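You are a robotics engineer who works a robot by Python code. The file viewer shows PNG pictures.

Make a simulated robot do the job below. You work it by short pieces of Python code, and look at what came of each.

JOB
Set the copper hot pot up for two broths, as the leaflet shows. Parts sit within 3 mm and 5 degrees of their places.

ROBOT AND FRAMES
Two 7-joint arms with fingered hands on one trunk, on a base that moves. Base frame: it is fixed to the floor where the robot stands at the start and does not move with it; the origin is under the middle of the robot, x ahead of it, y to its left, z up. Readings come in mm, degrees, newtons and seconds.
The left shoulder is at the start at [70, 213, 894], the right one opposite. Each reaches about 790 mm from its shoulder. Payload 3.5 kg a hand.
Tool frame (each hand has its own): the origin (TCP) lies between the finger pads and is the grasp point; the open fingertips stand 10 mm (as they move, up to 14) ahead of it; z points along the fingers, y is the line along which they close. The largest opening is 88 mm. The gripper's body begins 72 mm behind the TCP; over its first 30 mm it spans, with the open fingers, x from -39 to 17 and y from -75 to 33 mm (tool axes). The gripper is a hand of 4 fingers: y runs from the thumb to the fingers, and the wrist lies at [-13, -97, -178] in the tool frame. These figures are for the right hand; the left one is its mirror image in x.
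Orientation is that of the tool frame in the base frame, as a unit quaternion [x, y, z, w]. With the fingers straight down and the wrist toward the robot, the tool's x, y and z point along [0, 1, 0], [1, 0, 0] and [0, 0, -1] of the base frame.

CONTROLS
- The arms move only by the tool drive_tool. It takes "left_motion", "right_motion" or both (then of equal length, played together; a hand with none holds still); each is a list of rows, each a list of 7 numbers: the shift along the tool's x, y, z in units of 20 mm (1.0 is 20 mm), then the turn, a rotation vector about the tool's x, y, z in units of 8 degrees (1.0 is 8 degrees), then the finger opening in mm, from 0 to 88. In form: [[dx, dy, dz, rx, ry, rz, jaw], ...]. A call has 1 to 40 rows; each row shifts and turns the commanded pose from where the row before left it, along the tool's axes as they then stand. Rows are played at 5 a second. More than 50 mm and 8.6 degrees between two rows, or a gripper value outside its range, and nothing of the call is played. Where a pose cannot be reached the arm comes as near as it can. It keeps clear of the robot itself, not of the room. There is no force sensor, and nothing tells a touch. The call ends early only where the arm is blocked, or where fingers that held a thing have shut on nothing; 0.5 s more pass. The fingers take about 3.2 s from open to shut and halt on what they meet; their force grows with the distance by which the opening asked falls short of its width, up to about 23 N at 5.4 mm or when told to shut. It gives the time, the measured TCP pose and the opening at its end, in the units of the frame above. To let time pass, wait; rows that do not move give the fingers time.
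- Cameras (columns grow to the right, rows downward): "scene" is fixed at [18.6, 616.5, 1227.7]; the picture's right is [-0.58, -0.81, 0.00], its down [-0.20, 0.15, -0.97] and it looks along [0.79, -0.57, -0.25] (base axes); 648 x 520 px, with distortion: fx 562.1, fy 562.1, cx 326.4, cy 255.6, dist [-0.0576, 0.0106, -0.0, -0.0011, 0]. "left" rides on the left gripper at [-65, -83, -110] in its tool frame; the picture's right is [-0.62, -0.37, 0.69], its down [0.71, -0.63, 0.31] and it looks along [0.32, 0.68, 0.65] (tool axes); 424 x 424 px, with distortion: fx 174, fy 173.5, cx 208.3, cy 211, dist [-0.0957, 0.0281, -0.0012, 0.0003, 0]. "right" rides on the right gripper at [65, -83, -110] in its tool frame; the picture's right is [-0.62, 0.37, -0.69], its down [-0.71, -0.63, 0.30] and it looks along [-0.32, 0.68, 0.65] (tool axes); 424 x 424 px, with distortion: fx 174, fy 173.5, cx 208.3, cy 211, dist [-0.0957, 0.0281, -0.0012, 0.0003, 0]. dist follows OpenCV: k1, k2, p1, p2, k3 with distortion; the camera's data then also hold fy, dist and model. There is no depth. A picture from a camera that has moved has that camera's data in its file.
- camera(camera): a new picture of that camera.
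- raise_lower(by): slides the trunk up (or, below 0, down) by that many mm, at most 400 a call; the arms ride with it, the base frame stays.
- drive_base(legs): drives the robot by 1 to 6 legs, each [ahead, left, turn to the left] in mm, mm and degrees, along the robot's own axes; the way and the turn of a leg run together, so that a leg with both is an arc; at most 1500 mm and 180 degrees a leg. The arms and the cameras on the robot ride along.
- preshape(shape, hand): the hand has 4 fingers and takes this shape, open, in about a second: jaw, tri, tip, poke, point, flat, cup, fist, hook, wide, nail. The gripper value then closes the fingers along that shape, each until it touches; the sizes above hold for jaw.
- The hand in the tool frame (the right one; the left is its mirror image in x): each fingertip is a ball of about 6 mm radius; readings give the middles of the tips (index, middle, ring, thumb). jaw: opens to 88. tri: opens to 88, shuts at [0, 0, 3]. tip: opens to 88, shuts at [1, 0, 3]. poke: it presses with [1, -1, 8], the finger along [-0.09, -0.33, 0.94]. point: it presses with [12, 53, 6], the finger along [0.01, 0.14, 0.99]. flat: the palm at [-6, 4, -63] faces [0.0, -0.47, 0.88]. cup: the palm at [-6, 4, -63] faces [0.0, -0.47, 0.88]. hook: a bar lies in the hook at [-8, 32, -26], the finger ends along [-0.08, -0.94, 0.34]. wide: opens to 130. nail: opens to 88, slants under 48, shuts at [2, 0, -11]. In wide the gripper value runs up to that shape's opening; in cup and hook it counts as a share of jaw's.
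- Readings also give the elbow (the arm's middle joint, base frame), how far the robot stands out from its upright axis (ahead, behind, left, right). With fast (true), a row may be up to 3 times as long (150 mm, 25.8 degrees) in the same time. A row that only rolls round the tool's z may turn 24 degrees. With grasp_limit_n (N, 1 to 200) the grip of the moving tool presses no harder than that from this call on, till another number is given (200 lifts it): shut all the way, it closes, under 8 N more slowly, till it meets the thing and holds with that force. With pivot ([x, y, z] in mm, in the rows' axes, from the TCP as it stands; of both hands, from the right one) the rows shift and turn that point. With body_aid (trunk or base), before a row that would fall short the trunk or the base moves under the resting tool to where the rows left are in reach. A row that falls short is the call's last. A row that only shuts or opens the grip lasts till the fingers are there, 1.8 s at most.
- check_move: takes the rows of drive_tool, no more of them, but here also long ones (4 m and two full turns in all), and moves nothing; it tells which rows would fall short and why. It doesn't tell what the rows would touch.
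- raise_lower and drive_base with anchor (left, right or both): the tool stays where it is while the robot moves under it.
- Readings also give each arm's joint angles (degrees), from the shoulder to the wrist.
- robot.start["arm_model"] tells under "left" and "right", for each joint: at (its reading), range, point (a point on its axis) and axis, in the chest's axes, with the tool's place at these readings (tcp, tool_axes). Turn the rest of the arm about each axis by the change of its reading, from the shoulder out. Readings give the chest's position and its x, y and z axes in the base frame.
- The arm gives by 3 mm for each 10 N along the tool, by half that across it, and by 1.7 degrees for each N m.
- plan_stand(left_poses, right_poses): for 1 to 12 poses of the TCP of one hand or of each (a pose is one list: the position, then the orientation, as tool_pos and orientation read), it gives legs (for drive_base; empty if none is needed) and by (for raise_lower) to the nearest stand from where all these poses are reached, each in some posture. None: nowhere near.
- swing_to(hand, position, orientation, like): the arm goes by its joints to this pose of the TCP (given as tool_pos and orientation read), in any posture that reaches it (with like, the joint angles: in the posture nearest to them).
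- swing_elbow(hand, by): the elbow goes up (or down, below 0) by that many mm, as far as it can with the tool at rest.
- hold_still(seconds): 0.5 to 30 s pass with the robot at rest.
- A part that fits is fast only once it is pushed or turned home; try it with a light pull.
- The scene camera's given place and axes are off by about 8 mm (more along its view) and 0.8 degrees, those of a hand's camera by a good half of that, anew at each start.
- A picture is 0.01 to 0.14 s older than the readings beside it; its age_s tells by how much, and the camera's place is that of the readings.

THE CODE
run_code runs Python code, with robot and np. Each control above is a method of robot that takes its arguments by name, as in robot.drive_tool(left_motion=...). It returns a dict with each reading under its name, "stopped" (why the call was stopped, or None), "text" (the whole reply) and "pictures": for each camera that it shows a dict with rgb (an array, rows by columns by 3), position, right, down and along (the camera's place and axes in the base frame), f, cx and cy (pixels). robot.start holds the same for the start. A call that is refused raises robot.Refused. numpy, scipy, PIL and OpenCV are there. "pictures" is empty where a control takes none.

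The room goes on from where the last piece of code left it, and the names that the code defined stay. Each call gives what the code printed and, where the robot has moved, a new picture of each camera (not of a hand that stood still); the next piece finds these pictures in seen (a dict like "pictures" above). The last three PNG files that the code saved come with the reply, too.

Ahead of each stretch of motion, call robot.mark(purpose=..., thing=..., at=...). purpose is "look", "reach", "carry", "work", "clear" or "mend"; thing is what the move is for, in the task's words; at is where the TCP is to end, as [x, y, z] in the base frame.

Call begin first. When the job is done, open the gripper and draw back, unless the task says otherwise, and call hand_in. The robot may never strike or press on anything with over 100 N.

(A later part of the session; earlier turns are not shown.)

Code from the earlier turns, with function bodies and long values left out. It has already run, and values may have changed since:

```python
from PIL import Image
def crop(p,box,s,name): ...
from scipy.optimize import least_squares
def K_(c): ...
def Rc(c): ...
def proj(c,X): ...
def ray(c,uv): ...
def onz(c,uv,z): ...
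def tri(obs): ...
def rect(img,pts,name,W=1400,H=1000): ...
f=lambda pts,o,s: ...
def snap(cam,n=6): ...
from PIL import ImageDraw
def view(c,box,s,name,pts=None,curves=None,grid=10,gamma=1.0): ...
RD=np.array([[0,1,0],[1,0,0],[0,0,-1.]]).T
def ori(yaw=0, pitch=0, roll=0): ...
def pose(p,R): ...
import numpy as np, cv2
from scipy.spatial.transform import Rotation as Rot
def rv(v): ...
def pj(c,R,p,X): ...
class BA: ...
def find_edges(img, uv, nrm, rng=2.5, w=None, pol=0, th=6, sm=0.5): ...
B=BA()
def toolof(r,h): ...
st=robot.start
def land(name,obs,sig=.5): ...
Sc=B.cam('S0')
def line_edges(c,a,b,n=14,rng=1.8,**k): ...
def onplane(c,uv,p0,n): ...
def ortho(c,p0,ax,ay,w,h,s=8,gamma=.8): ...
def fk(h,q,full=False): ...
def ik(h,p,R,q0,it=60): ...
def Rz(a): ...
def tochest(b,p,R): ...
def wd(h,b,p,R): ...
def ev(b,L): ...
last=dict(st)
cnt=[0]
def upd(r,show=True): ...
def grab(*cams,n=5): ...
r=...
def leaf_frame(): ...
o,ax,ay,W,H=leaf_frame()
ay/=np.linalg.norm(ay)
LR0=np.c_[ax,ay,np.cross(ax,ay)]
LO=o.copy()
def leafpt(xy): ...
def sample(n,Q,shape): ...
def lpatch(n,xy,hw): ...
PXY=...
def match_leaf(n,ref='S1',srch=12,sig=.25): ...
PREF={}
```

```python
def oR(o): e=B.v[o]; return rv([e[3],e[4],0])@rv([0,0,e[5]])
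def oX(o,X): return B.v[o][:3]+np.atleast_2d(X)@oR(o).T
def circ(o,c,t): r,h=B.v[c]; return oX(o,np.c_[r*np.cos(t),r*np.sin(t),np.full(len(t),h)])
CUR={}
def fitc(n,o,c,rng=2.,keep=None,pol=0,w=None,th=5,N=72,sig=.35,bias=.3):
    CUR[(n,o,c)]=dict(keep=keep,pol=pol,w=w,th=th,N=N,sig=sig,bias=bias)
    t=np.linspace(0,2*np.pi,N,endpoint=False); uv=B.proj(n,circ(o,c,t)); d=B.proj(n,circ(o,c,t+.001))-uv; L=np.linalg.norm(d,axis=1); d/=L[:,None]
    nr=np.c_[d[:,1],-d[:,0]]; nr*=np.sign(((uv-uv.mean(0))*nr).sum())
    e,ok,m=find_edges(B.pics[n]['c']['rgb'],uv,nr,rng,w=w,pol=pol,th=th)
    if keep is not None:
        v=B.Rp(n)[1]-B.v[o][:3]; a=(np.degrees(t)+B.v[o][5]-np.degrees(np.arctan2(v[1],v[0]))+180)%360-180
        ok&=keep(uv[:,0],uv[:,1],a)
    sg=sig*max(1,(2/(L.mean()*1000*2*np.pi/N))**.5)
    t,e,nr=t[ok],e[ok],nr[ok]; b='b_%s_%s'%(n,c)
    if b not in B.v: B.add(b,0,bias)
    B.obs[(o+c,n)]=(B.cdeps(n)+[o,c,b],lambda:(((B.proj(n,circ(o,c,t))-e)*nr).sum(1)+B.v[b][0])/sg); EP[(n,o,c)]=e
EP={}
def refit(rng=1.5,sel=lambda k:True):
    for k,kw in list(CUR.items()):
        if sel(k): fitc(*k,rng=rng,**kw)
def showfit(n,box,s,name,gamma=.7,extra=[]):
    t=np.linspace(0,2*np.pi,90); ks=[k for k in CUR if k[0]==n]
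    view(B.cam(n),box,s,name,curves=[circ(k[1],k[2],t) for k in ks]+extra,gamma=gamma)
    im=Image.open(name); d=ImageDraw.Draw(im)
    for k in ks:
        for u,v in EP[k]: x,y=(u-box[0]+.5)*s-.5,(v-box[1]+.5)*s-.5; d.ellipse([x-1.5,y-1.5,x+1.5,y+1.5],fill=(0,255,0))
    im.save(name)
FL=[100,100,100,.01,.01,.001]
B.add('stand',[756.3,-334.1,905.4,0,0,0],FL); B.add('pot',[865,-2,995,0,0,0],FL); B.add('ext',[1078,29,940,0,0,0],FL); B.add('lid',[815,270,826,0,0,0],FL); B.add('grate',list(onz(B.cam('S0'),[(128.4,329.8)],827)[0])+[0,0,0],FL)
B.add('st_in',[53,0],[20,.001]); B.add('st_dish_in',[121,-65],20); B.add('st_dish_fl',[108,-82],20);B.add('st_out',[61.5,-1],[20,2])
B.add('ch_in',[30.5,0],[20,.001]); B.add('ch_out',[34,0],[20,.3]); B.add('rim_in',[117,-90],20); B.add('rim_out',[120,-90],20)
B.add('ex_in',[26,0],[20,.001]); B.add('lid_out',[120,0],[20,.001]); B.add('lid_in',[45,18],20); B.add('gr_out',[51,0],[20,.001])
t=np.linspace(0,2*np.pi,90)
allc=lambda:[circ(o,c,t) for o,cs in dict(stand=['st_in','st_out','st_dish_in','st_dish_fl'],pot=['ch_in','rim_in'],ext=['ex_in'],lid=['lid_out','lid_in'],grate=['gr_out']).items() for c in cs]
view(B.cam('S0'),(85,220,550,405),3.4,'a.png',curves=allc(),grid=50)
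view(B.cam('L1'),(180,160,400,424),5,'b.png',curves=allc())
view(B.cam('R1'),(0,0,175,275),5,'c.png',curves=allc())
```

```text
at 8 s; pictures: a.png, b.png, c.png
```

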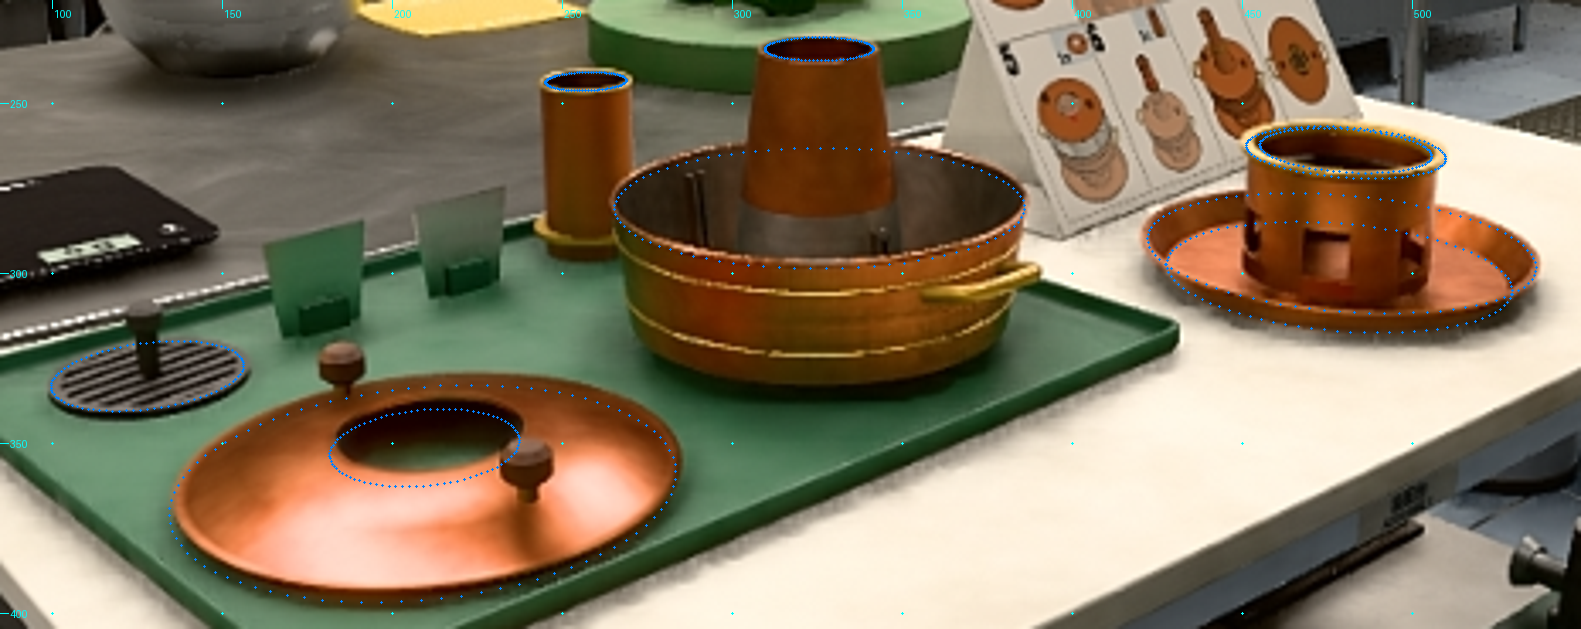

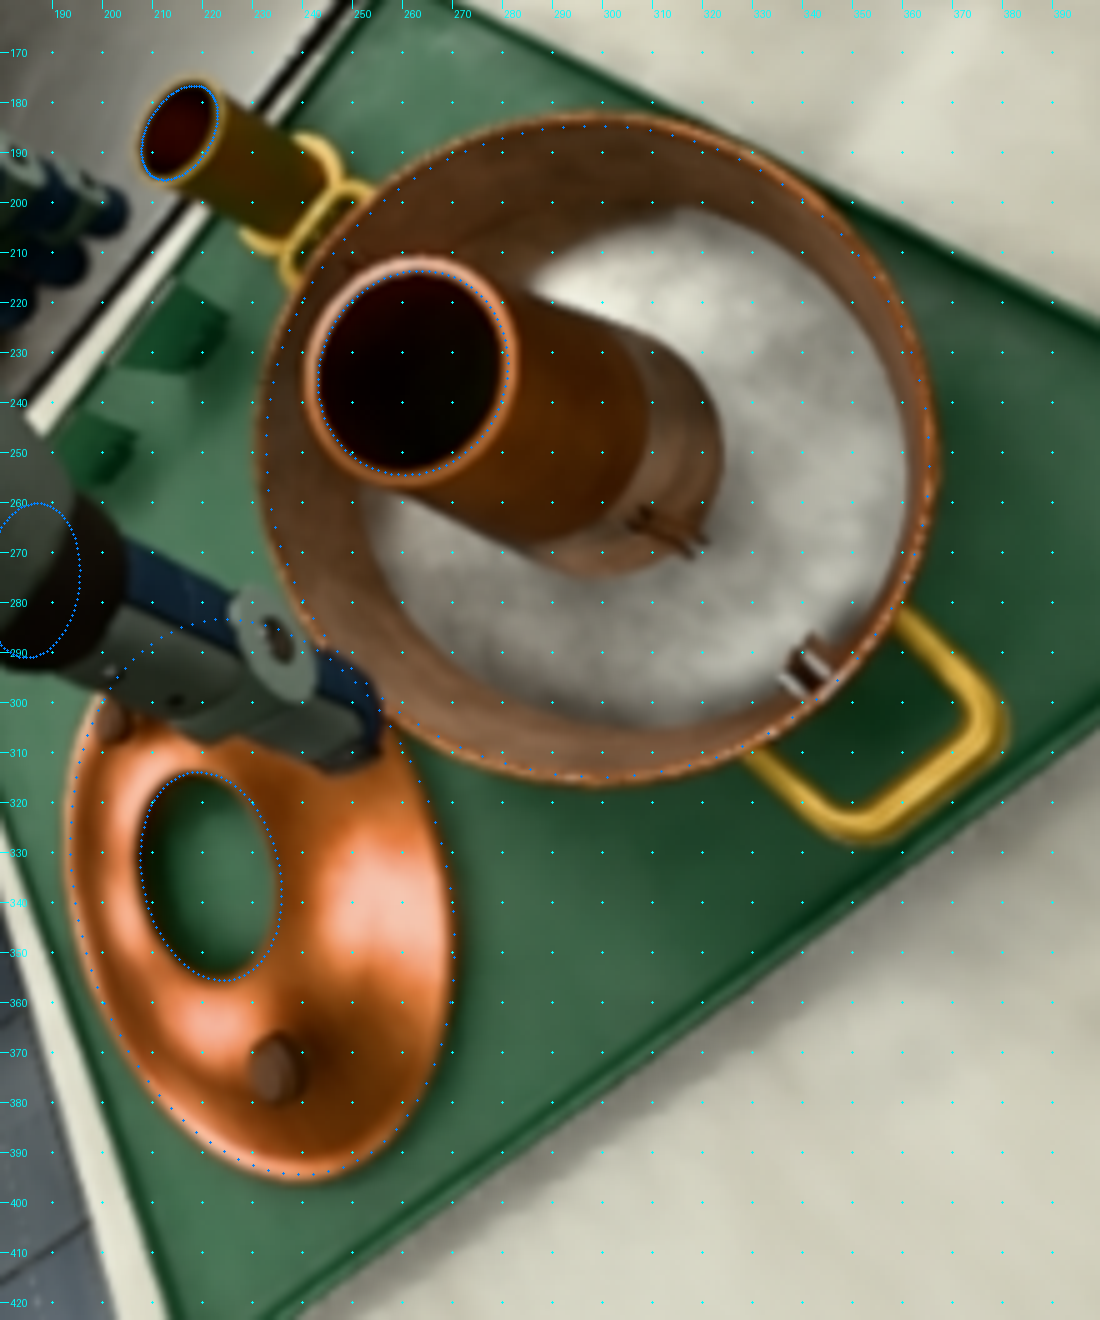

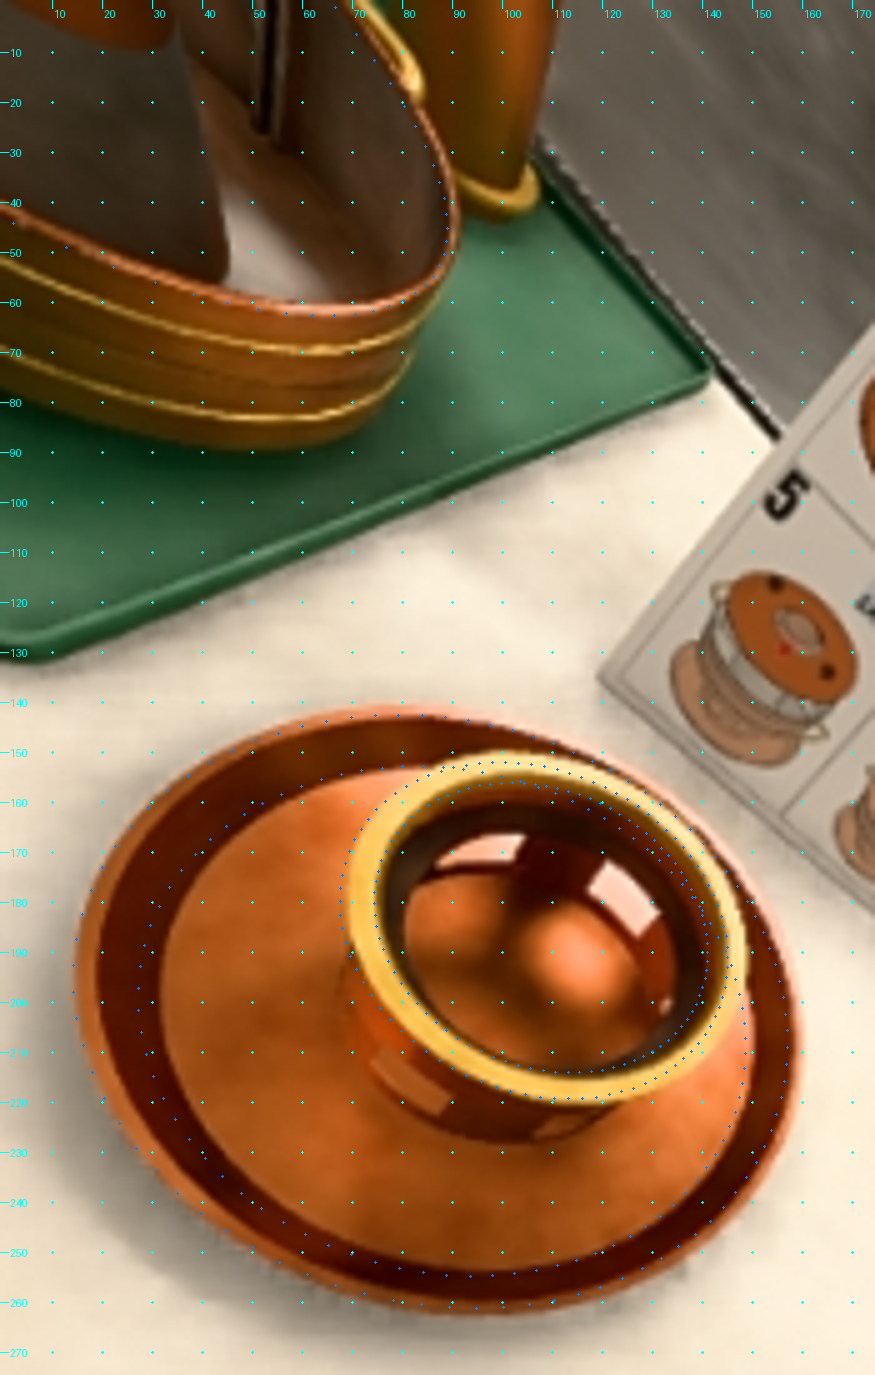

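```python
B.v['stand'][:3]=[758,-335,907]; B.v['st_dish_in'][:]=[118,-65]; B.v['st_dish_fl'][:]=[107,-83]; B.v['rim_in'][:]=[117,-87]; B.v['lid'][:3]=[815,268,830]; B.v['lid_in'][:]=[45,20]; B.v['ch_in'][0]=30
HL=np.array([(0,225),(135,170),(185,182),(209,196),(202,220),(186,228),(160,228),(185,238),(208,265),(236,273),(259,294),(259,318),(200,310),(175,298),(120,272),(60,360),(50,424),(0,424)],np.float32)
HR=np.array([(424,240),(290,178),(240,187),(212,200),(220,223),(235,231),(255,228),(228,252),(214,265),(190,273),(167,294),(167,314),(215,308),(250,294),(296,274),(355,345),(370,424),(424,424)],np.float32)
def free(n,u,v):
    if n[0]=='S': return np.ones(len(u),bool)
    return np.array([cv2.pointPolygonTest(HL if n[0]=='L' else HR,(float(a),float(b)),False)<0 for a,b in zip(u,v)])
RG=[.7,-.7,0]
for n in('S0','L0','L1','R0'):
    fitc(n,'pot','ch_in',pol=1); fitc(n,'ext','ex_in',pol=1,N=40)
fitc('S0','pot','rim_in',pol=1,keep=lambda u,v,a:(abs(u-325)>27),N=120)
fitc('L0','pot','rim_in',pol=1,w=[.7,0,-.7],keep=lambda u,v,a:(abs(a)<150),N=120,th=3,sig=.5)
fitc('L1','pot','rim_in',pol=1,keep=lambda u,v,a:(abs(a)<160)&free('L',u,v),N=120,th=3)
fitc('R0','pot','rim_in',pol=1,w=[.7,0,-.7],keep=lambda u,v,a:(abs(a)<135),N=120,sig=.5)
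fitc('R1','pot','rim_in',pol=1,keep=lambda u,v,a:(v>20)&(u>3),N=120,sig=.5)
for n in('S0','R0','R1','L0'):
    fitc(n,'stand','st_in',pol=1,rng=2,w=[.4,.6,0],sig=.35 if n!='L0' else .7)
    fitc(n,'stand','st_dish_in',pol=1,rng=2.5,keep=(lambda u,v,a:(abs(a)<140)&(abs(a)>75)) if n=='S0' else (lambda u,v,a:abs(a)<135),N=120,sig=.35 if n!='L0' else .6)
    fitc(n,'stand','st_dish_fl',pol=-1,rng=2.5,keep=(lambda u,v,a:(abs(a)<135)&(abs(a)>95)) if n in('S0','R0','L0') else (lambda u,v,a:abs(a)<115),N=120,sig=.35 if n!='L0' else .6)
for n in('S0','L0','L1'):
    fitc(n,'lid','lid_out',pol=-1,w=[1,0,0] if n=='S0' else RG,rng=2.5,keep=(lambda u,v,a:abs(a)<90) if n=='S0' else (lambda u,v,a:free('L',u,v)),N=100,sig=.6)
    fitc(n,'lid','lid_in',pol=1,w=[1,0,0],rng=2.5,keep=(lambda u,v,a:(u<230)|(v<346)) if n=='S0' else None)
fitc('S0','grate','gr_out',keep=lambda u,v,a:abs(a)<80,pol=-1)
for i in range(3):
    B.solve(8); refit()
B.solve(8)
B.show('c_scene','c_left','c_right','stand','pot','ext','lid','grate','st_in','st_dish_in','st_dish_fl','ch_in','rim_in','ex_in','lid_out','lid_in','gr_out','n_L0','n_L1','n_R0','n_R1','tabFL'); B.report()
showfit('S0',(85,220,550,405),3.4,'a.png');showfit('L1',(180,160,400,424),5,'b.png');showfit('R1',(0,0,175,275),5,'c.png')
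```

```text
c_scene [ 0.29 -0.34 -0.36  0.85  0.62 -1.4 ] +- [0.05 0.09 0.04 1.59 1.14 2.97]
c_left [ 0.63  0.2   0.44  0.56 -1.19  8.62] +- [0.09 0.09 0.09 1.12 2.36 1.36]
c_right [ 0.34  0.33 -0.11 -2.89 -0.73 -1.13] +- [0.1  0.09 0.09 1.72 1.15 2.22]
stand [ 760.12 -334.5   906.1     0.     -0.     -0.  ] +- [2.03 1.95 1.04 0.01 0.01 0.  ]
pot [865.8   -1.15 995.54  -0.     0.    -0.  ] +- [2.01 1.92 0.99 0.01 0.01 0.  ]
ext [1079.28   30.28  940.97   -0.      0.     -0.  ] +- [2.16 2.03 1.1  0.01 0.01 0.  ]
lid [815.03 268.61 831.91  -0.     0.    -0.  ] +- [2.07 1.96 1.12 0.01 0.01 0.  ]
grate [1027.35  339.35  828.55    0.      0.      0.  ] +- [87.74 24.14 34.65  0.01  0.01  0.  ]
st_in [56.24 -0.  ] +- [0.27 0.  ]
st_dish_in [119.97 -63.59] +- [0.32 0.21]
st_dish_fl [106.57 -81.95] +- [0.35 0.4 ]
ch_in [30.31 -0.  ] +- [0.28 0.  ]
rim_in [116.61 -85.85] +- [0.27 0.18]
ex_in [26.72  0.  ] +- [0.4 0. ]
lid_out [121.2  -0. ] +- [0.4 0. ]
lid_in [45.08 18.81] +- [0.3  0.28]
gr_out [52.69  0.  ] +- [4.61 0.  ]
n_L0 [ 0.03 -0.02 -0.04  0.01 -0.14 -0.11] +- [0.07 0.08 0.07 0.24 0.24 0.23]
n_L1 [-0.03  0.02  0.08  0.    0.13  0.12] +- [0.07 0.08 0.07 0.24 0.24 0.23]
n_R0 [-0.01 -0.   -0.01 -0.03  0.16  0.06] +- [0.07 0.07 0.07 0.24 0.24 0.24]
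n_R1 [ 0.01  0.02  0.    0.02 -0.15 -0.07] +- [0.08 0.08 0.08 0.24 0.24 0.24]
tabFL [524.49 439.45 817.11] +- [2.57 2.17 1.83]
at 8 s; pictures: a.png, b.png, c.png
```

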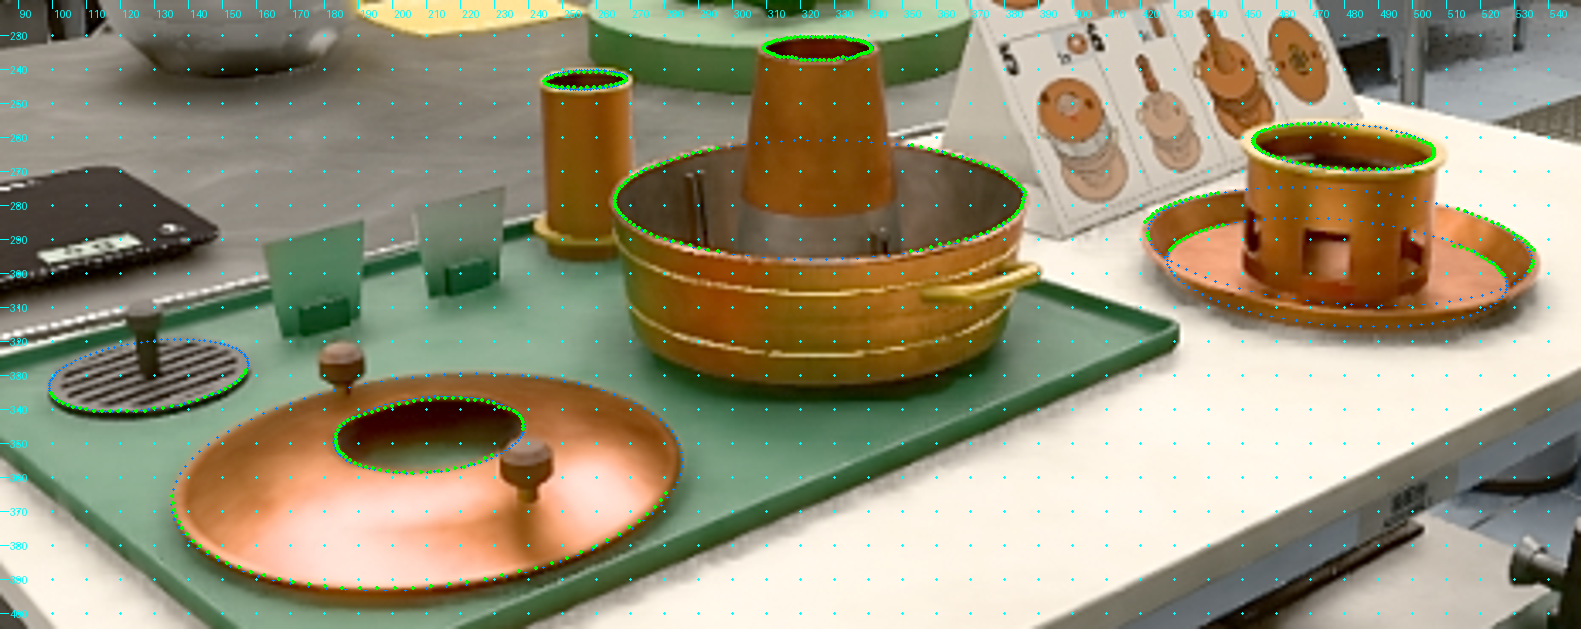

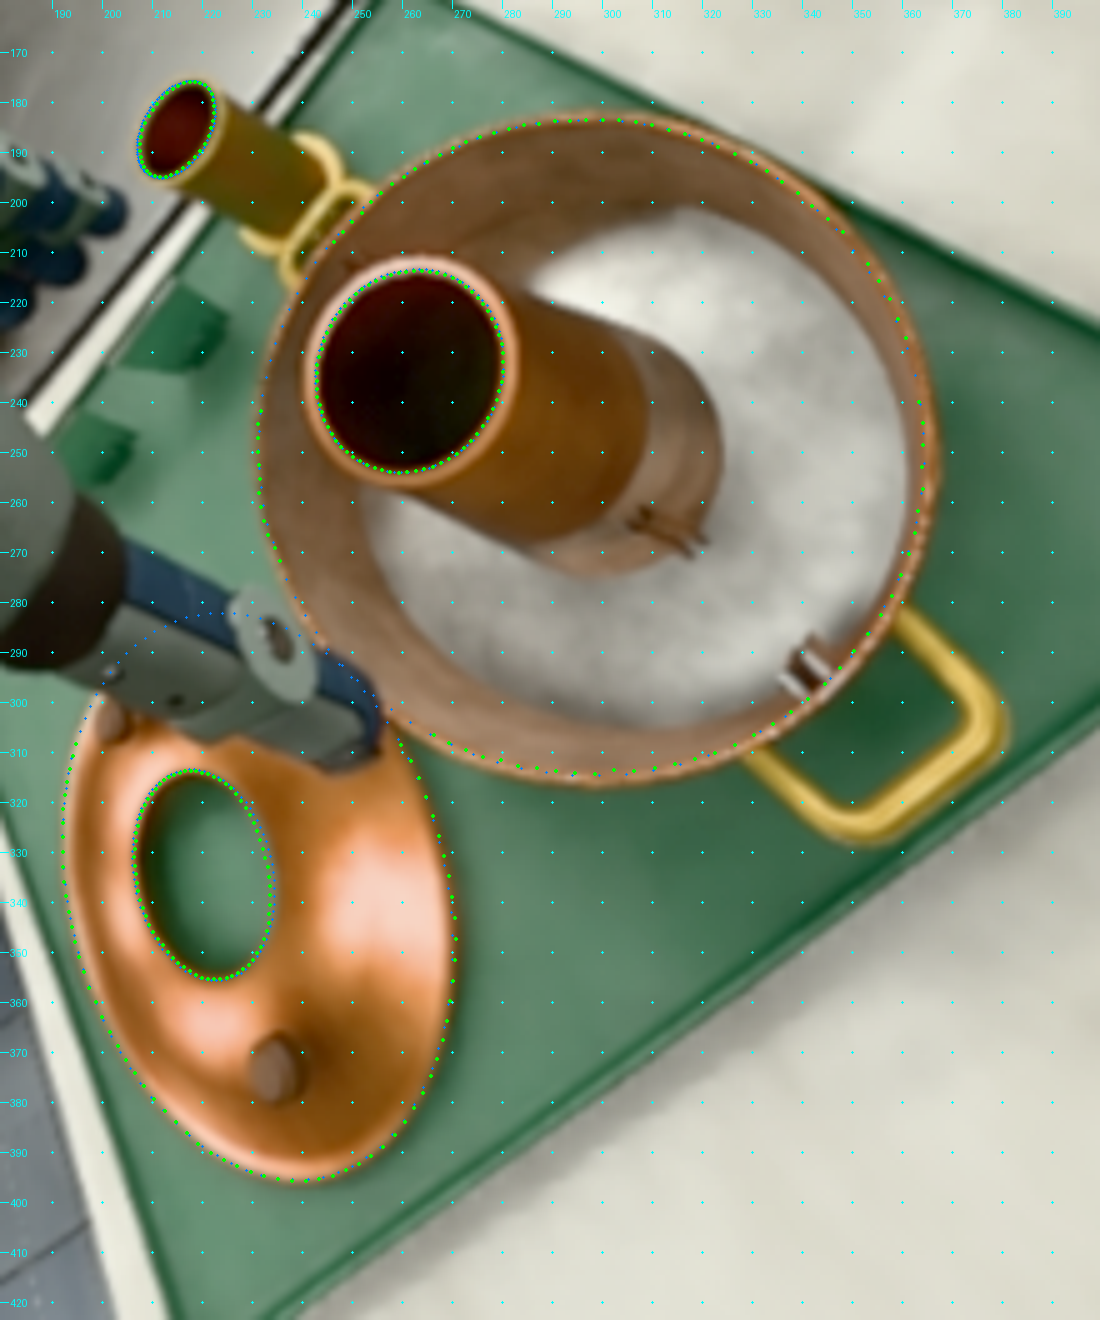

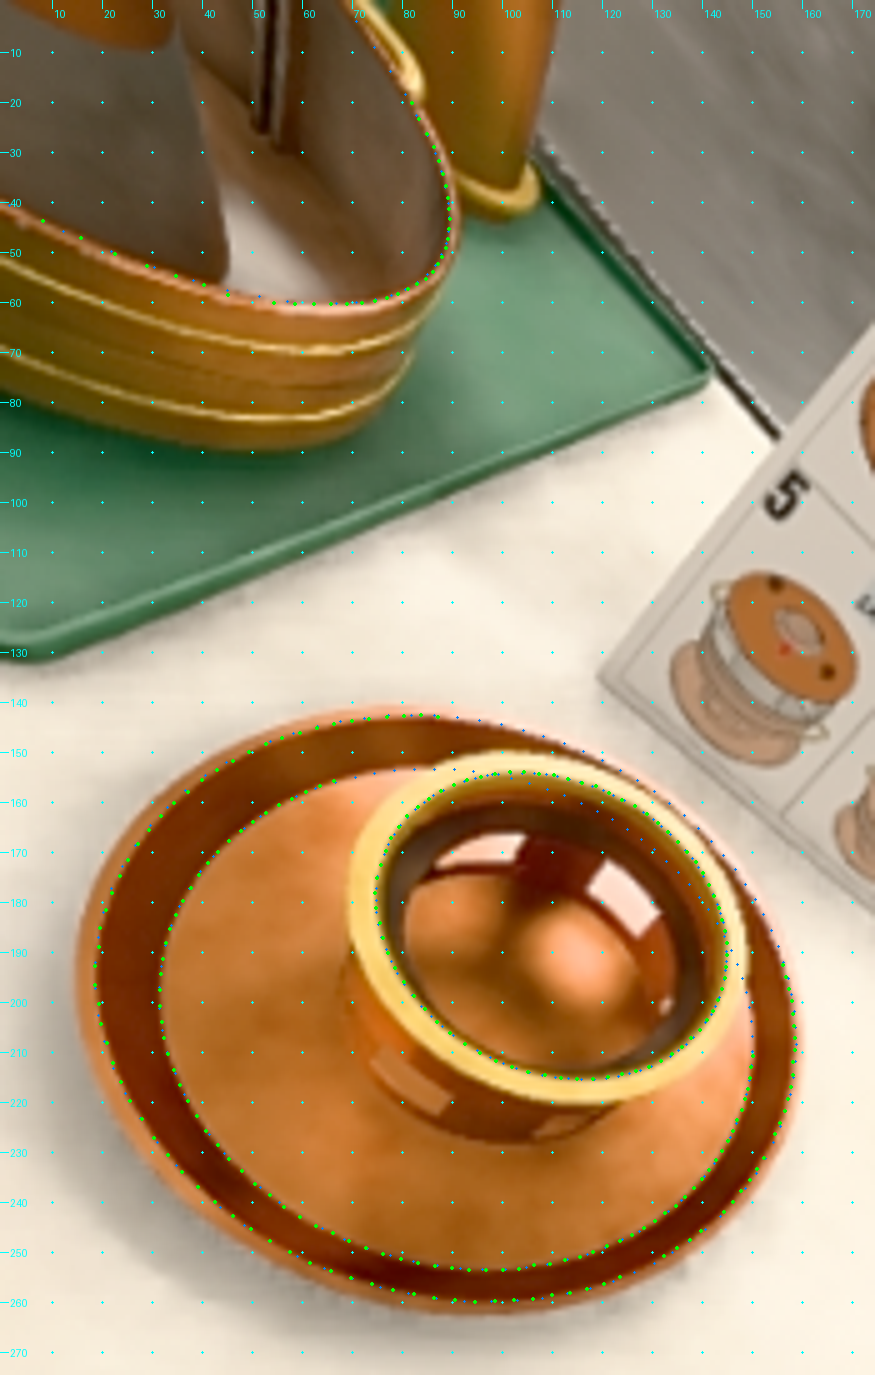

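```python
def leafxy(n,uv):
    c=B.cam(n); p0=leafpt([0,0])[0]; nn=np.cross(leafpt([1,0])[0]-p0,leafpt([0,1])[0]-p0); X=onplane(c,uv,p0,nn); return ((X-LO)@LR0)[:,:2]
gc=leafxy('R0',[(252.2,121)])[0]; print(gc, leafxy('S0',[(391.8,248.2),(405,250)]))
F=np.arange(-.6,.6,.004); FX,FY=np.meshgrid(F,F[::-1]); ims=[];tot=0
for n in('S1','R0','R1'):
    u0,v0=B.proj(n,leafpt(gc))[0]; U,V=np.meshgrid(np.arange(int(u0)-16,int(u0)+17),np.arange(int(v0)-16,int(v0)+17)); xy=leafxy(n,np.c_[U.ravel(),V.ravel()])-gc
    g=B.pics[n]['c']['rgb'][V.ravel(),U.ravel(),1].astype(float); m=((xy[:,0]/22)**2+(xy[:,1]/14)**2<1)&(abs(xy[:,0])>4); xy=xy[m]; g=g[m]-g[m].mean()
    Z=(np.exp(-2j*np.pi*(FX[...,None]*xy[:,0]+FY[...,None]*xy[:,1]))@g)/len(g); ims.append(abs(Z)/abs(Z).max()); tot=tot+Z/abs(Z).max()
pr=ims[0]*ims[1]*ims[2]; j=np.unravel_index(pr.argmax(),pr.shape); print('peak',FX[j],FY[j],pr.max()); j=np.unravel_index(abs(tot).argmax(),pr.shape); print(FX[j],FY[j],abs(tot).max())
def unwrap(n,o,r,z0,z1,s=4):
    A,Z=np.meshgrid(np.radians(np.arange(-90,270,1/s)),np.arange(z1,z0,-1/3)); a,ok=sample(n,B.v[o][:3]+np.c_[r*np.cos(A.ravel()),r*np.sin(A.ravel()),Z.ravel()],A.shape)
    im=Image.fromarray((255*(a.clip(0,255)/255)**.7).astype(np.uint8)); d=ImageDraw.Draw(im)
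    for k in range(-90,270,10): d.text(((k+90)*s,0),str(k),fill=(0,255,255)); d.line([((k+90)*s,130),((k+90)*s,140)],fill=(0,255,255))
    return np.array(im)
Image.fromarray(np.vstack([unwrap(n,'stand',57,-85,0) for n in('S0','R0','R1','L0')])).save('a.png')
ortho(B.cam('L1'),[*B.v['pot'][:2],893],[0,-1,0],[1,0,0],260,330,4).save('b.png')
ortho(B.cam('S0'),[930,290,828],[0,-1,0],[1,0,0],330,330,3.5).save('c.png')
```

```text
[-55.95  40.52] [[-175.6   -57.09]
 [-131.34  -69.93]]
peak 0.056000000000000605 0.20400000000000074 0.27044905288815635
-0.0599999999999995 -0.20399999999999963 1.983008916694353
at 8 s; pictures: a.png, b.png, c.png
```

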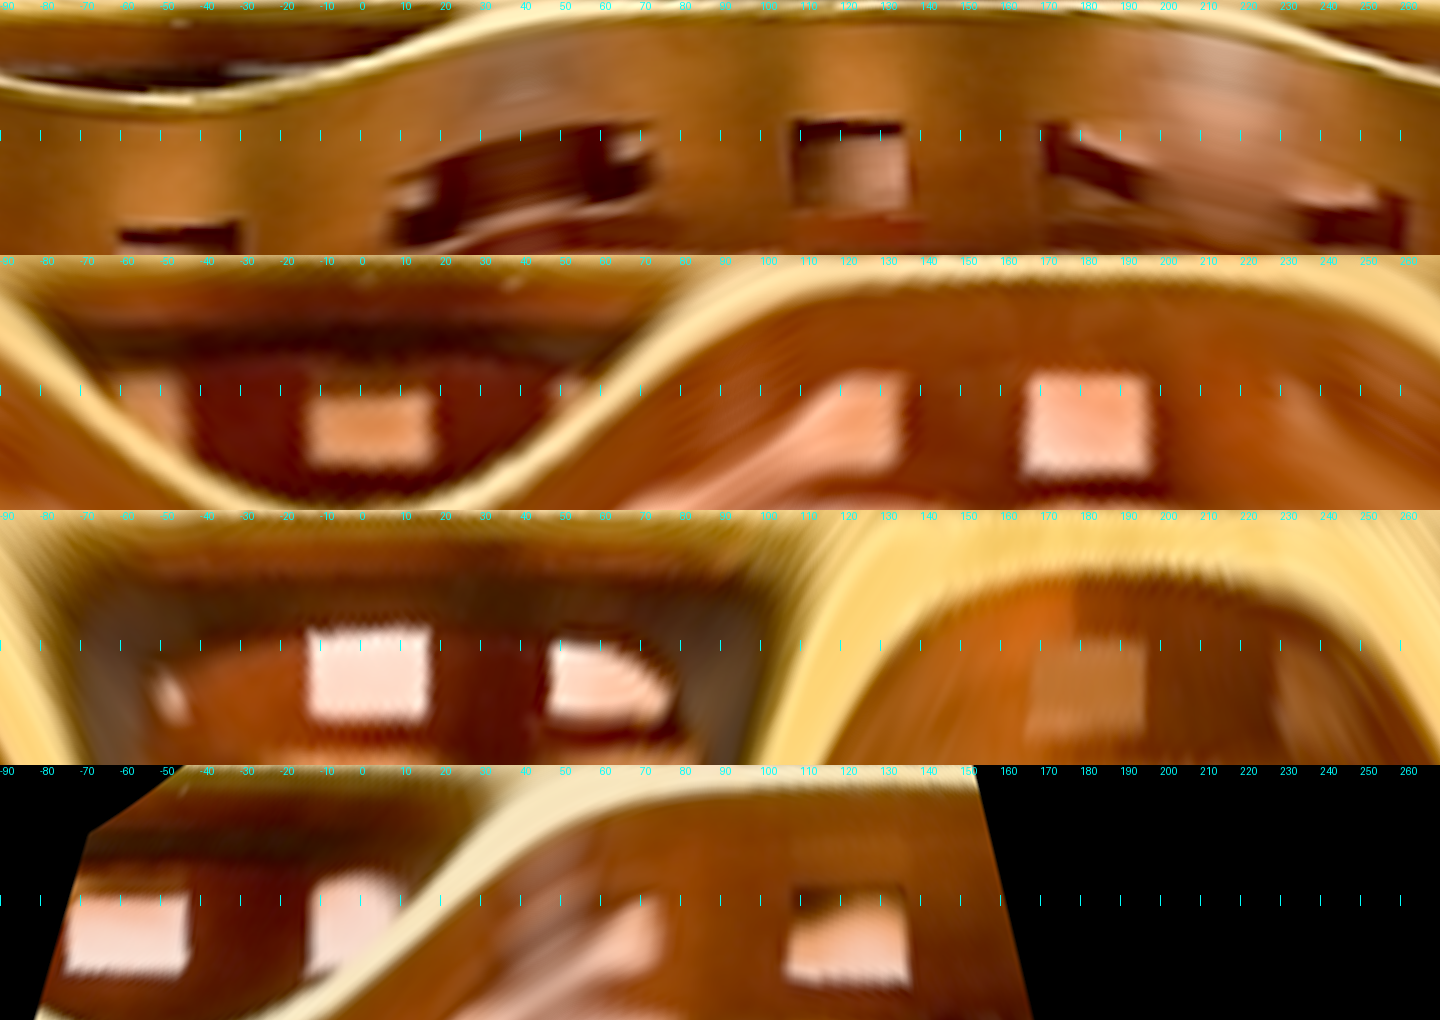

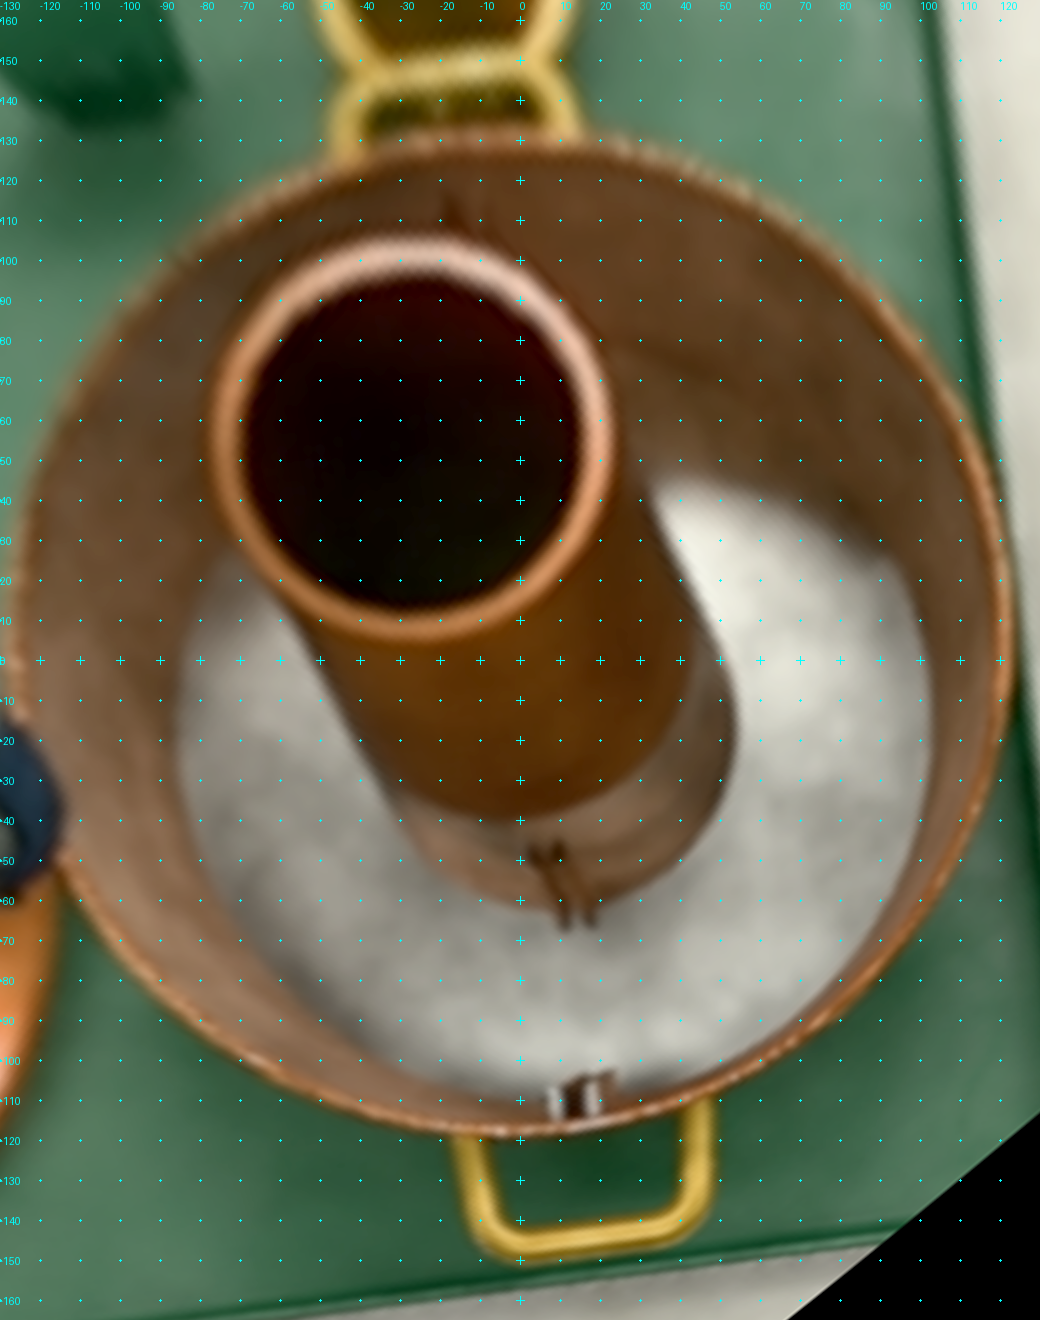

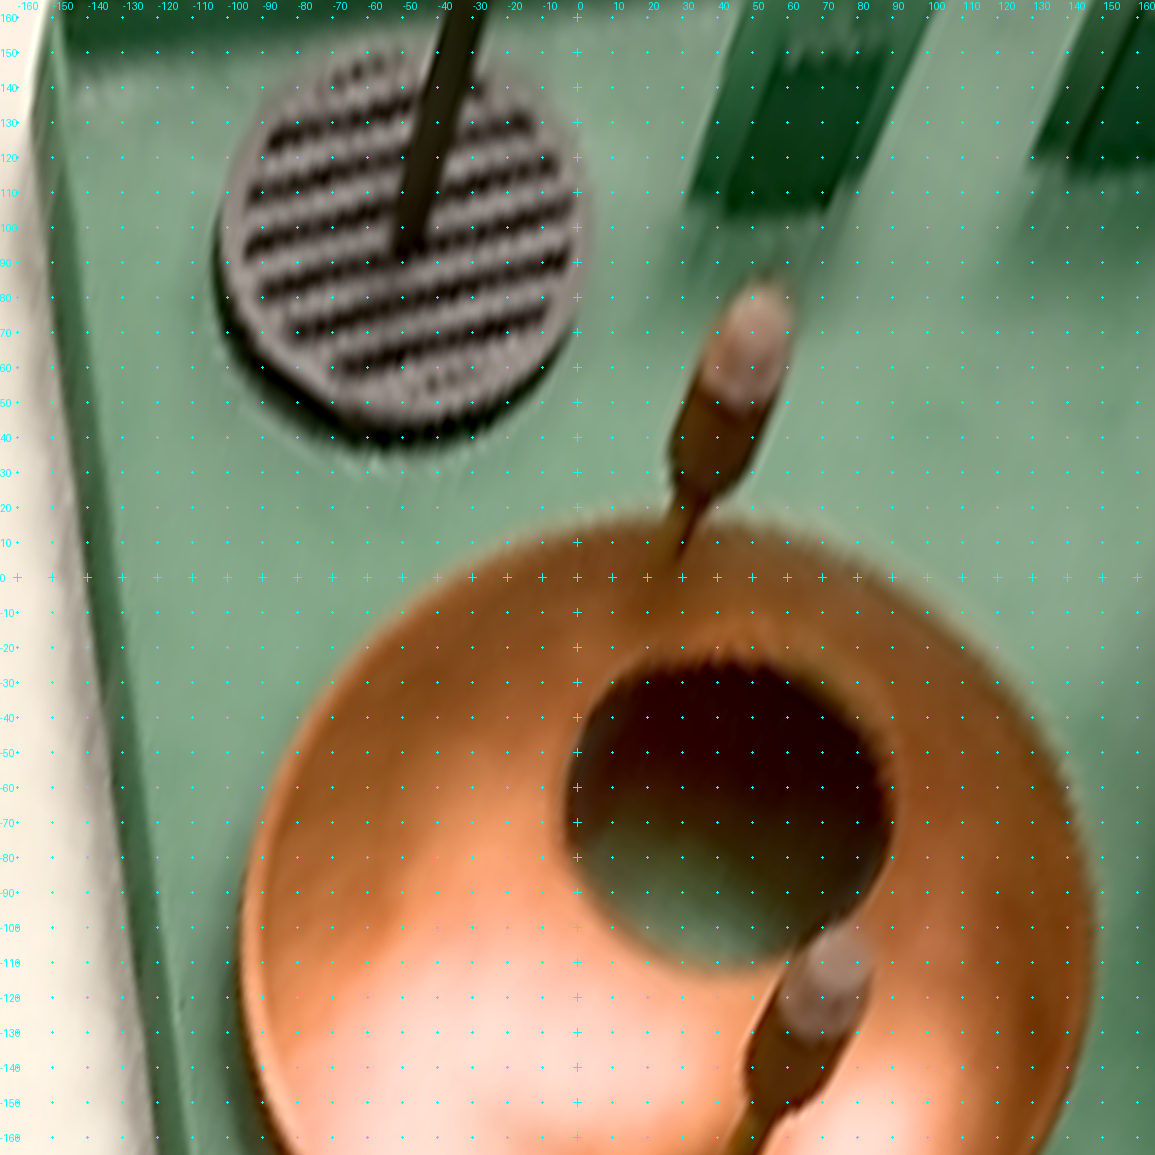

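```python
LA=[('Gp0','left',(1027,339,860),ori(30,0)),('Gp','left',(1027,339,860),ori(15,15)),('Gp2','left',(1027,339,860),ori(10,15,15)),('Gq','left',(760,-334,918),ori(5,15)),('Gq2','left',(760,-334,918),ori(0,15,15)),
('Pp','left',(866,-1,975),ori(20)),('Pq','left',(760,-334,1060),ori(-75)),
('D1','left',(1052,229,872),ori(7)),('D2','left',(1063,122,872),ori(7)),('DL','left',(758,-258,945),ori(2)),('DR','left',(763,-422,945),ori(2)),('DRh','left',(763,-422,1050),ori(2))]
for b in [(265,-67,-58,1212),(262,-35,-65,1200),(262,-35,-65,1150)]:
    print(b); ev(b,LA)
print(onz(B.cam('S0'),[(183.4,501.6),(400,394),(641,283.5)],819), onz(B.cam('R1'),[(201,376),(0,286)],819))
d=B.v['grate'][:3]-Sc['position']; d[2]=0; d/=np.linalg.norm(d)
ortho(B.cam('S0'),B.v['grate'][:3]+[0,0,20],np.cross(d,[0,0,1]),[0,0,1],130,90,8,gamma=.6).save('a.png')
```

```text
(265, -67, -58, 1212)
Gp0 left wd 578 [105.  91. -25.  35. -10. -17.   6.] err 0.000 mg 33 elbow [ 727.  153. 1182.]
Gp left wd 560 [100.  91. -34.  44. -29.  11.   3.] err 0.000 mg 42 elbow [ 723.  159. 1184.]
Gp2 left wd 550 [109.  84. -47.  52. -21.  17.  -5.] err 0.000 mg 50 elbow [ 742.  131. 1197.]
Gq left wd 380 [116.  -6.  19. 107.  64.   6.  72.] err 0.000 mg 17 elbow [ 595. -265. 1317.]
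Gq2 left wd 403 [114.  -9.  18. 100.  66.  -2.  54.] err 0.000 mg 14 elbow [ 583. -274. 1306.]
Pp left wd 294 [123.   6. -66. 131. -27.  22.  38.] err 0.000 mg 13 elbow [ 663. -194. 1359.]
Pq left wd 349 [128.  66.  61. 116.  58.   3. -57.] err 0.000 mg 26 elbow [ 766.   26. 1289.]
D1 left wd 554 [111.  76. -50.  47. -32.  -4.  11.] err 0.000 mg 45 elbow [ 758.   99. 1213.]
D2 left wd 527 [112.  59. -48.  63. -24.   2.  16.] err 0.000 mg 58 elbow [ 776.   18. 1244.]
DL left wd 310 [132.  14.  16. 127.  53.  13.  59.] err 0.000 mg 17 elbow [ 661. -173. 1385.]
DR left wd 450 [118.   1.  24.  86.  57.  -8.  46.] err 0.000 mg 24 elbow [ 621. -245. 1330.]
DRh left wd 441 [133.   1.  24.  89.  58. -19.  40.] err 0.000 mg 24 elbow [ 599. -213. 1395.]
(262, -35, -65, 1200)
Gp0 left wd 570 [ 91. 109.  40.  38.  24. -11. -42.] err 0.000 mg 36 elbow [ 708.  187. 1176.]
Gp left wd 551 [ 96.  90. -47.  49. -33.  20.  18.] err 0.000 mg 47 elbow [ 743.  138. 1178.]
Gp2 left wd 541 [108.  84. -59.  56. -25.  23.   6.] err 0.000 mg 54 elbow [ 757.  110. 1187.]
Gq left wd 379 [119.  -2.  14. 107.  61.   3.  72.] err 0.000 mg 21 elbow [ 583. -260. 1317.]
Gq2 left wd 403 [116.  -5.  13. 100.  63.  -5.  55.] err 0.000 mg 18 elbow [ 570. -269. 1306.]
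Pp left wd 290 [ 23. 125. 131. 131.  66.  24.  19.] err 0.000 mg 13 elbow [ 698.  140. 1345.]
Pq left wd 352 [148.  -1. -40. 117. -42.  -2. -23.] err 0.000 mg 22 elbow [ 568. -159. 1440.]
D1 left wd 547 [109.  77. -64.  49. -40.   3.  23.] err 0.000 mg 44 elbow [ 768.   81. 1201.]
D2 left wd 520 [114.  61. -59.  66. -29.   4.  22.] err 0.000 mg 55 elbow [ 779.    3. 1235.]
DL left wd 309 [136.  17.  10. 127.  51.  10.  59.] err 0.000 mg 17 elbow [ 651. -168. 1385.]
DR left wd 451 [121.   5.  18.  86.  54. -11.  47.] err 0.000 mg 28 elbow [ 611. -242. 1327.]
DRh left wd 446 [135.   3.  17.  88.  56. -23.  41.] err 0.000 mg 26 elbow [ 589. -210. 1389.]
(262, -35, -65, 1150)
Gp0 left wd 558 [103.  84. -77.  39. -43.   0.  53.] err 0.000 mg 37 elbow [ 754.  117. 1144.]
Gp left wd 536 [103.  82. -74.  55. -40.  28.  32.] err 0.000 mg 44 elbow [ 759.  106. 1145.]
Gp2 left wd 525 [105.  76. -73.  62. -32.  27.  18.] err 0.000 mg 52 elbow [ 769.   78. 1153.]
Gq left wd 364 [128.  -2.  15. 112.  61.  -1.  69.] err 0.000 mg 21 elbow [ 576. -239. 1309.]
Gq2 left wd 388 [125.  -5.  14. 105.  63.  -9.  52.] err 0.000 mg 18 elbow [ 563. -251. 1297.]
Pp left wd 286 [124.   3. -83. 133. -39.  12.  34.] err 0.000 mg 11 elbow [ 629. -208. 1312.]
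Pq left wd 361 [152.  -6. -44. 114. -48.  -9. -18.] err 0.000 mg 17 elbow [ 542. -151. 1402.]
D1 left wd 535 [113.  72. -82.  52. -50.   8.  32.] err 0.000 mg 34 elbow [ 772.   62. 1171.]
D2 left wd 508 [117.  55. -72.  69. -37.   5.  28.] err 0.000 mg 47 elbow [ 775.  -17. 1207.]
DL left wd 301 [146.  18.  11. 129.  53.   3.  55.] err 0.000 mg 15 elbow [ 640. -133. 1369.]
DR left wd 446 [128.   4.  18.  88.  55. -16.  44.] err 0.000 mg 27 elbow [ 602. -227. 1310.]
DRh left wd 452 [140.   2.  16.  86.  57. -29.  36.] err 0.000 mg 25 elbow [ 575. -196. 1359.]
[[ 522.29  440.29  819.  ]
 [ 557.55   88.14  819.  ]
 [ 597.22 -752.74  819.  ]] [[ 598.42 -755.71  819.  ]
 [ 572.18 -340.44  819.  ]]
at 8 s; pictures: a.png
```

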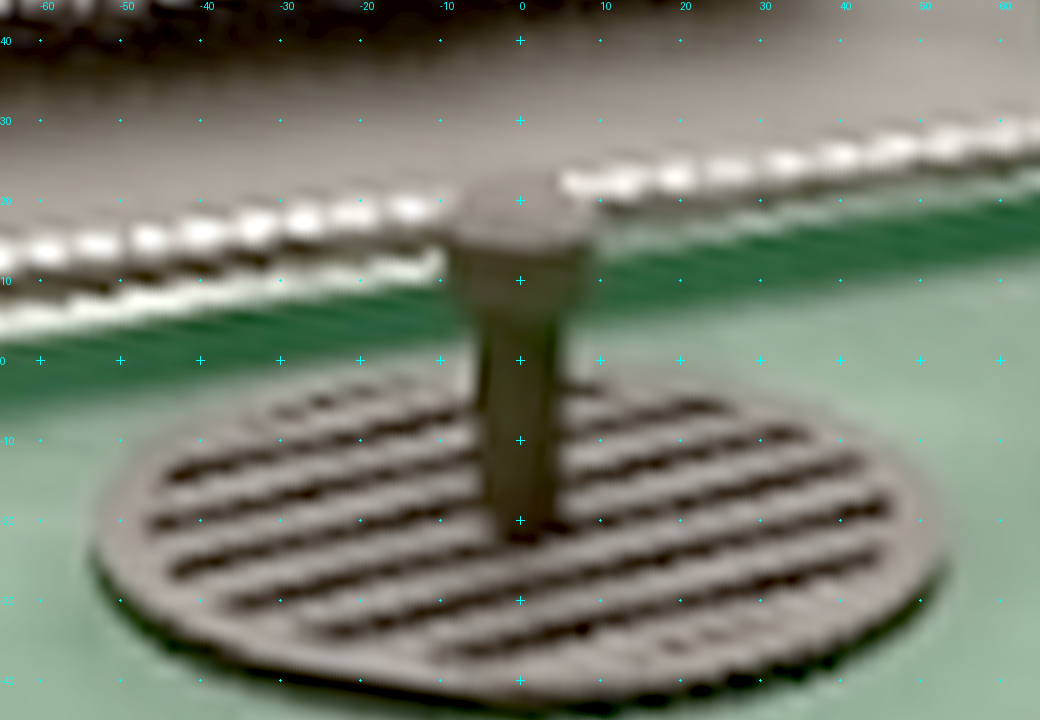

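```python
from scipy.spatial.transform import Slerp
def cur(h): return toolof(last,h)
def dense(wps,rad=40):
    # wps: list of (p,R,jaw); corners are rounded
    Ps=np.array([w[0] for w in wps],float); n=len(wps); L=np.linalg.norm(np.diff(Ps,axis=0),axis=1)+1e-6
    s=np.linspace(0,n-1,300*(n-1)+1); X=np.stack([np.interp(s,np.arange(n),Ps[:,k]) for k in range(3)],1)
    rad=np.broadcast_to(rad,max(n-2,1))
    for i in range(1,n-1):
        a=min(.5,rad[i-1]/L[i-1]); b=min(.5,rad[i-1]/L[i]); m=(s>=i-a)&(s<=i+b); t=np.where(s[m]<i,.5*(s[m]-i+a)/a,.5+.5*(s[m]-i)/b)[:,None]
        X[m]=(1-t)**2*(Ps[i]+a*(Ps[i-1]-Ps[i]))+2*t*(1-t)*Ps[i]+t**2*(Ps[i]+b*(Ps[i+1]-Ps[i]))
    Rs=Slerp(np.arange(n),Rot.from_matrix([w[1] for w in wps]))(s); J=np.interp(s,np.arange(n),[w[2] for w in wps])
    return X,Rs,J
def timing(cost,nmin=2,ramp=2.5):
    c=np.r_[0,np.cumsum(cost)]
    for N in range(nmin,200):
        k=np.arange(N); v=np.minimum(1,np.minimum((k+.8)/ramp,(N-k-.3)/ramp))
        if v.sum()>=c[-1]: break
    return np.interp(np.cumsum(v)/v.sum()*c[-1],c,np.arange(len(c)))
def plan(h,wps,v=36,w=7,rad=40,j0=None,start=None,nmin=2):
    p,R=start or cur(h); X,Rs,J=dense([(p,R,JAW[h] if j0 is None else j0)]+wps,rad)
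    cost=np.maximum(np.linalg.norm(np.diff(X,axis=0),axis=1)/v,np.degrees((Rs[:-1].inv()*Rs[1:]).magnitude())/w)+1e-9
    f=timing(cost,nmin); i=np.arange(len(X))
    return list(zip(np.stack([np.interp(f,i,X[:,k]) for k in range(3)],1),Slerp(i,Rs)(np.clip(f,0,i[-1])).as_matrix(),np.interp(f,i,J)))
def rows(h,ps,start=None):
    p,R=start or cur(h); out=[]
    for q,Q,j in ps:
        out.append([float(x) for x in np.r_[R.T@(q-p)/20,np.degrees(Rot.from_matrix(R.T@Q).as_rotvec())/8,np.clip(j,0,88)]]); p,R=q,Q
    return out
JAW={'left':88,'right':88}
def ang(R):
    a=Rot.from_matrix(R@RD.T).as_euler('ZXY',degrees=True); return np.array([a[0],-a[2],a[1]])
def brief(r,hs):
    print('stopped',r['stopped'],'t',r.get('time_s'),'chest',r.get('chest position'))
    for h in hs: print(h,r[h+'_tool_pos'],'ypr',ang(cur(h)[1]),'w',r[h+'_gripper_width'],'tips',r[h+'_fingertips'],'\n   q',r[h+'_joint angles'],'el',r[h+'_elbow'])
def go(h,wps,check=True,dry=False,kw={},**k):
    ps=plan(h,wps,**k); rw=rows(h,ps,k.get('start'))
    if dry: print(len(rw),robot.check_move(**{h+'_motion':rw})['text']); return
    r=upd(robot.drive_tool(**{h+'_motion':rw},**kw),False); JAW[h]=ps[-1][2]; print(len(rw),'rows'); brief(r,[h]); print('   err',cur(h)[0]-ps[-1][0]); return r
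w1=[((935,220,1030),ori(12),60)]
go('left',w1,dry=True)
r=go('left',w1); print(r['text'])
grab('scene','left')
```

```text
10 every row is in reach
left fingertips at the last pose, as now bent (base frame): [[981.0, 227.0, 1030.0], [979.0, 241.0, 1029.0], [976.0, 255.0, 1032.0], [883.0, 211.0, 1031.0]]
10 rows
stopped None t 11.0 chest [265.2, -66.3, 1212.1]
left [932.5, 221.1, 1032.1] ypr [11.61  0.25  0.06] w 60.9 tips [[-5.0, 35.9, 3.6], [7.9, 35.1, 2.8], [23.8, 36.4, 0.1], [0.4, -36.8, 2.8]] 
   q [127.5, 10.5, 3.4, 74.6, 10.8, -14.4, -3.9] el [579.5, 197.4, 1365.1]
   err [-2.5  1.1  2.1]
time_s: 11.0
left_tool_pos: [932.5, 221.1, 1032.1]
left_orientation: [0.632, 0.775, 0.002, 0.001]
left_gripper_width: 60.9
left_shape: jaw
left_fingertips: [[-5.0, 35.9, 3.6], [7.9, 35.1, 2.8], [23.8, 36.4, 0.1], [0.4, -36.8, 2.8]]
left_joint angles: [127.5, 10.5, 3.4, 74.6, 10.8, -14.4, -3.9]
left_elbow: [579.5, 197.4, 1365.1]
right_tool_pos: [678.5, -441.9, 1084.1]
right_orientation: [0.708, 0.706, 0.0, -0.002]
right_gripper_width: 87.6
right_shape: jaw
right_fingertips: [[5.8, 48.9, 2.0], [-8.2, 50.0, 3.2], [-23.0, 50.5, -0.1], [0.0, -49.7, 1.1]]
right_joint angles: [139.8, -9.0, -67.2, 126.4, -66.0, 1.7, -24.5]
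right_elbow: [531.1, -259.2, 1431.2]
left joints allow a turn about the tool's z of: [70.0, -70.0]
trunk travel left (down, up): [-775.0, 65.0]
robot x, y, heading: [263.1, -66.0, -0.3]
stands out: [729.0, 265.0, 333.0, 436.0]
chest position: [265.2, -66.3, 1212.1]
chest axes: [[1.0, -0.0028, -0.0035], [0.0028, 1.0, 0.0001], [0.0035, -0.0001, 1.0]]
pics ['S2', 'L2']
at 11 s; pictures: scene, left
```

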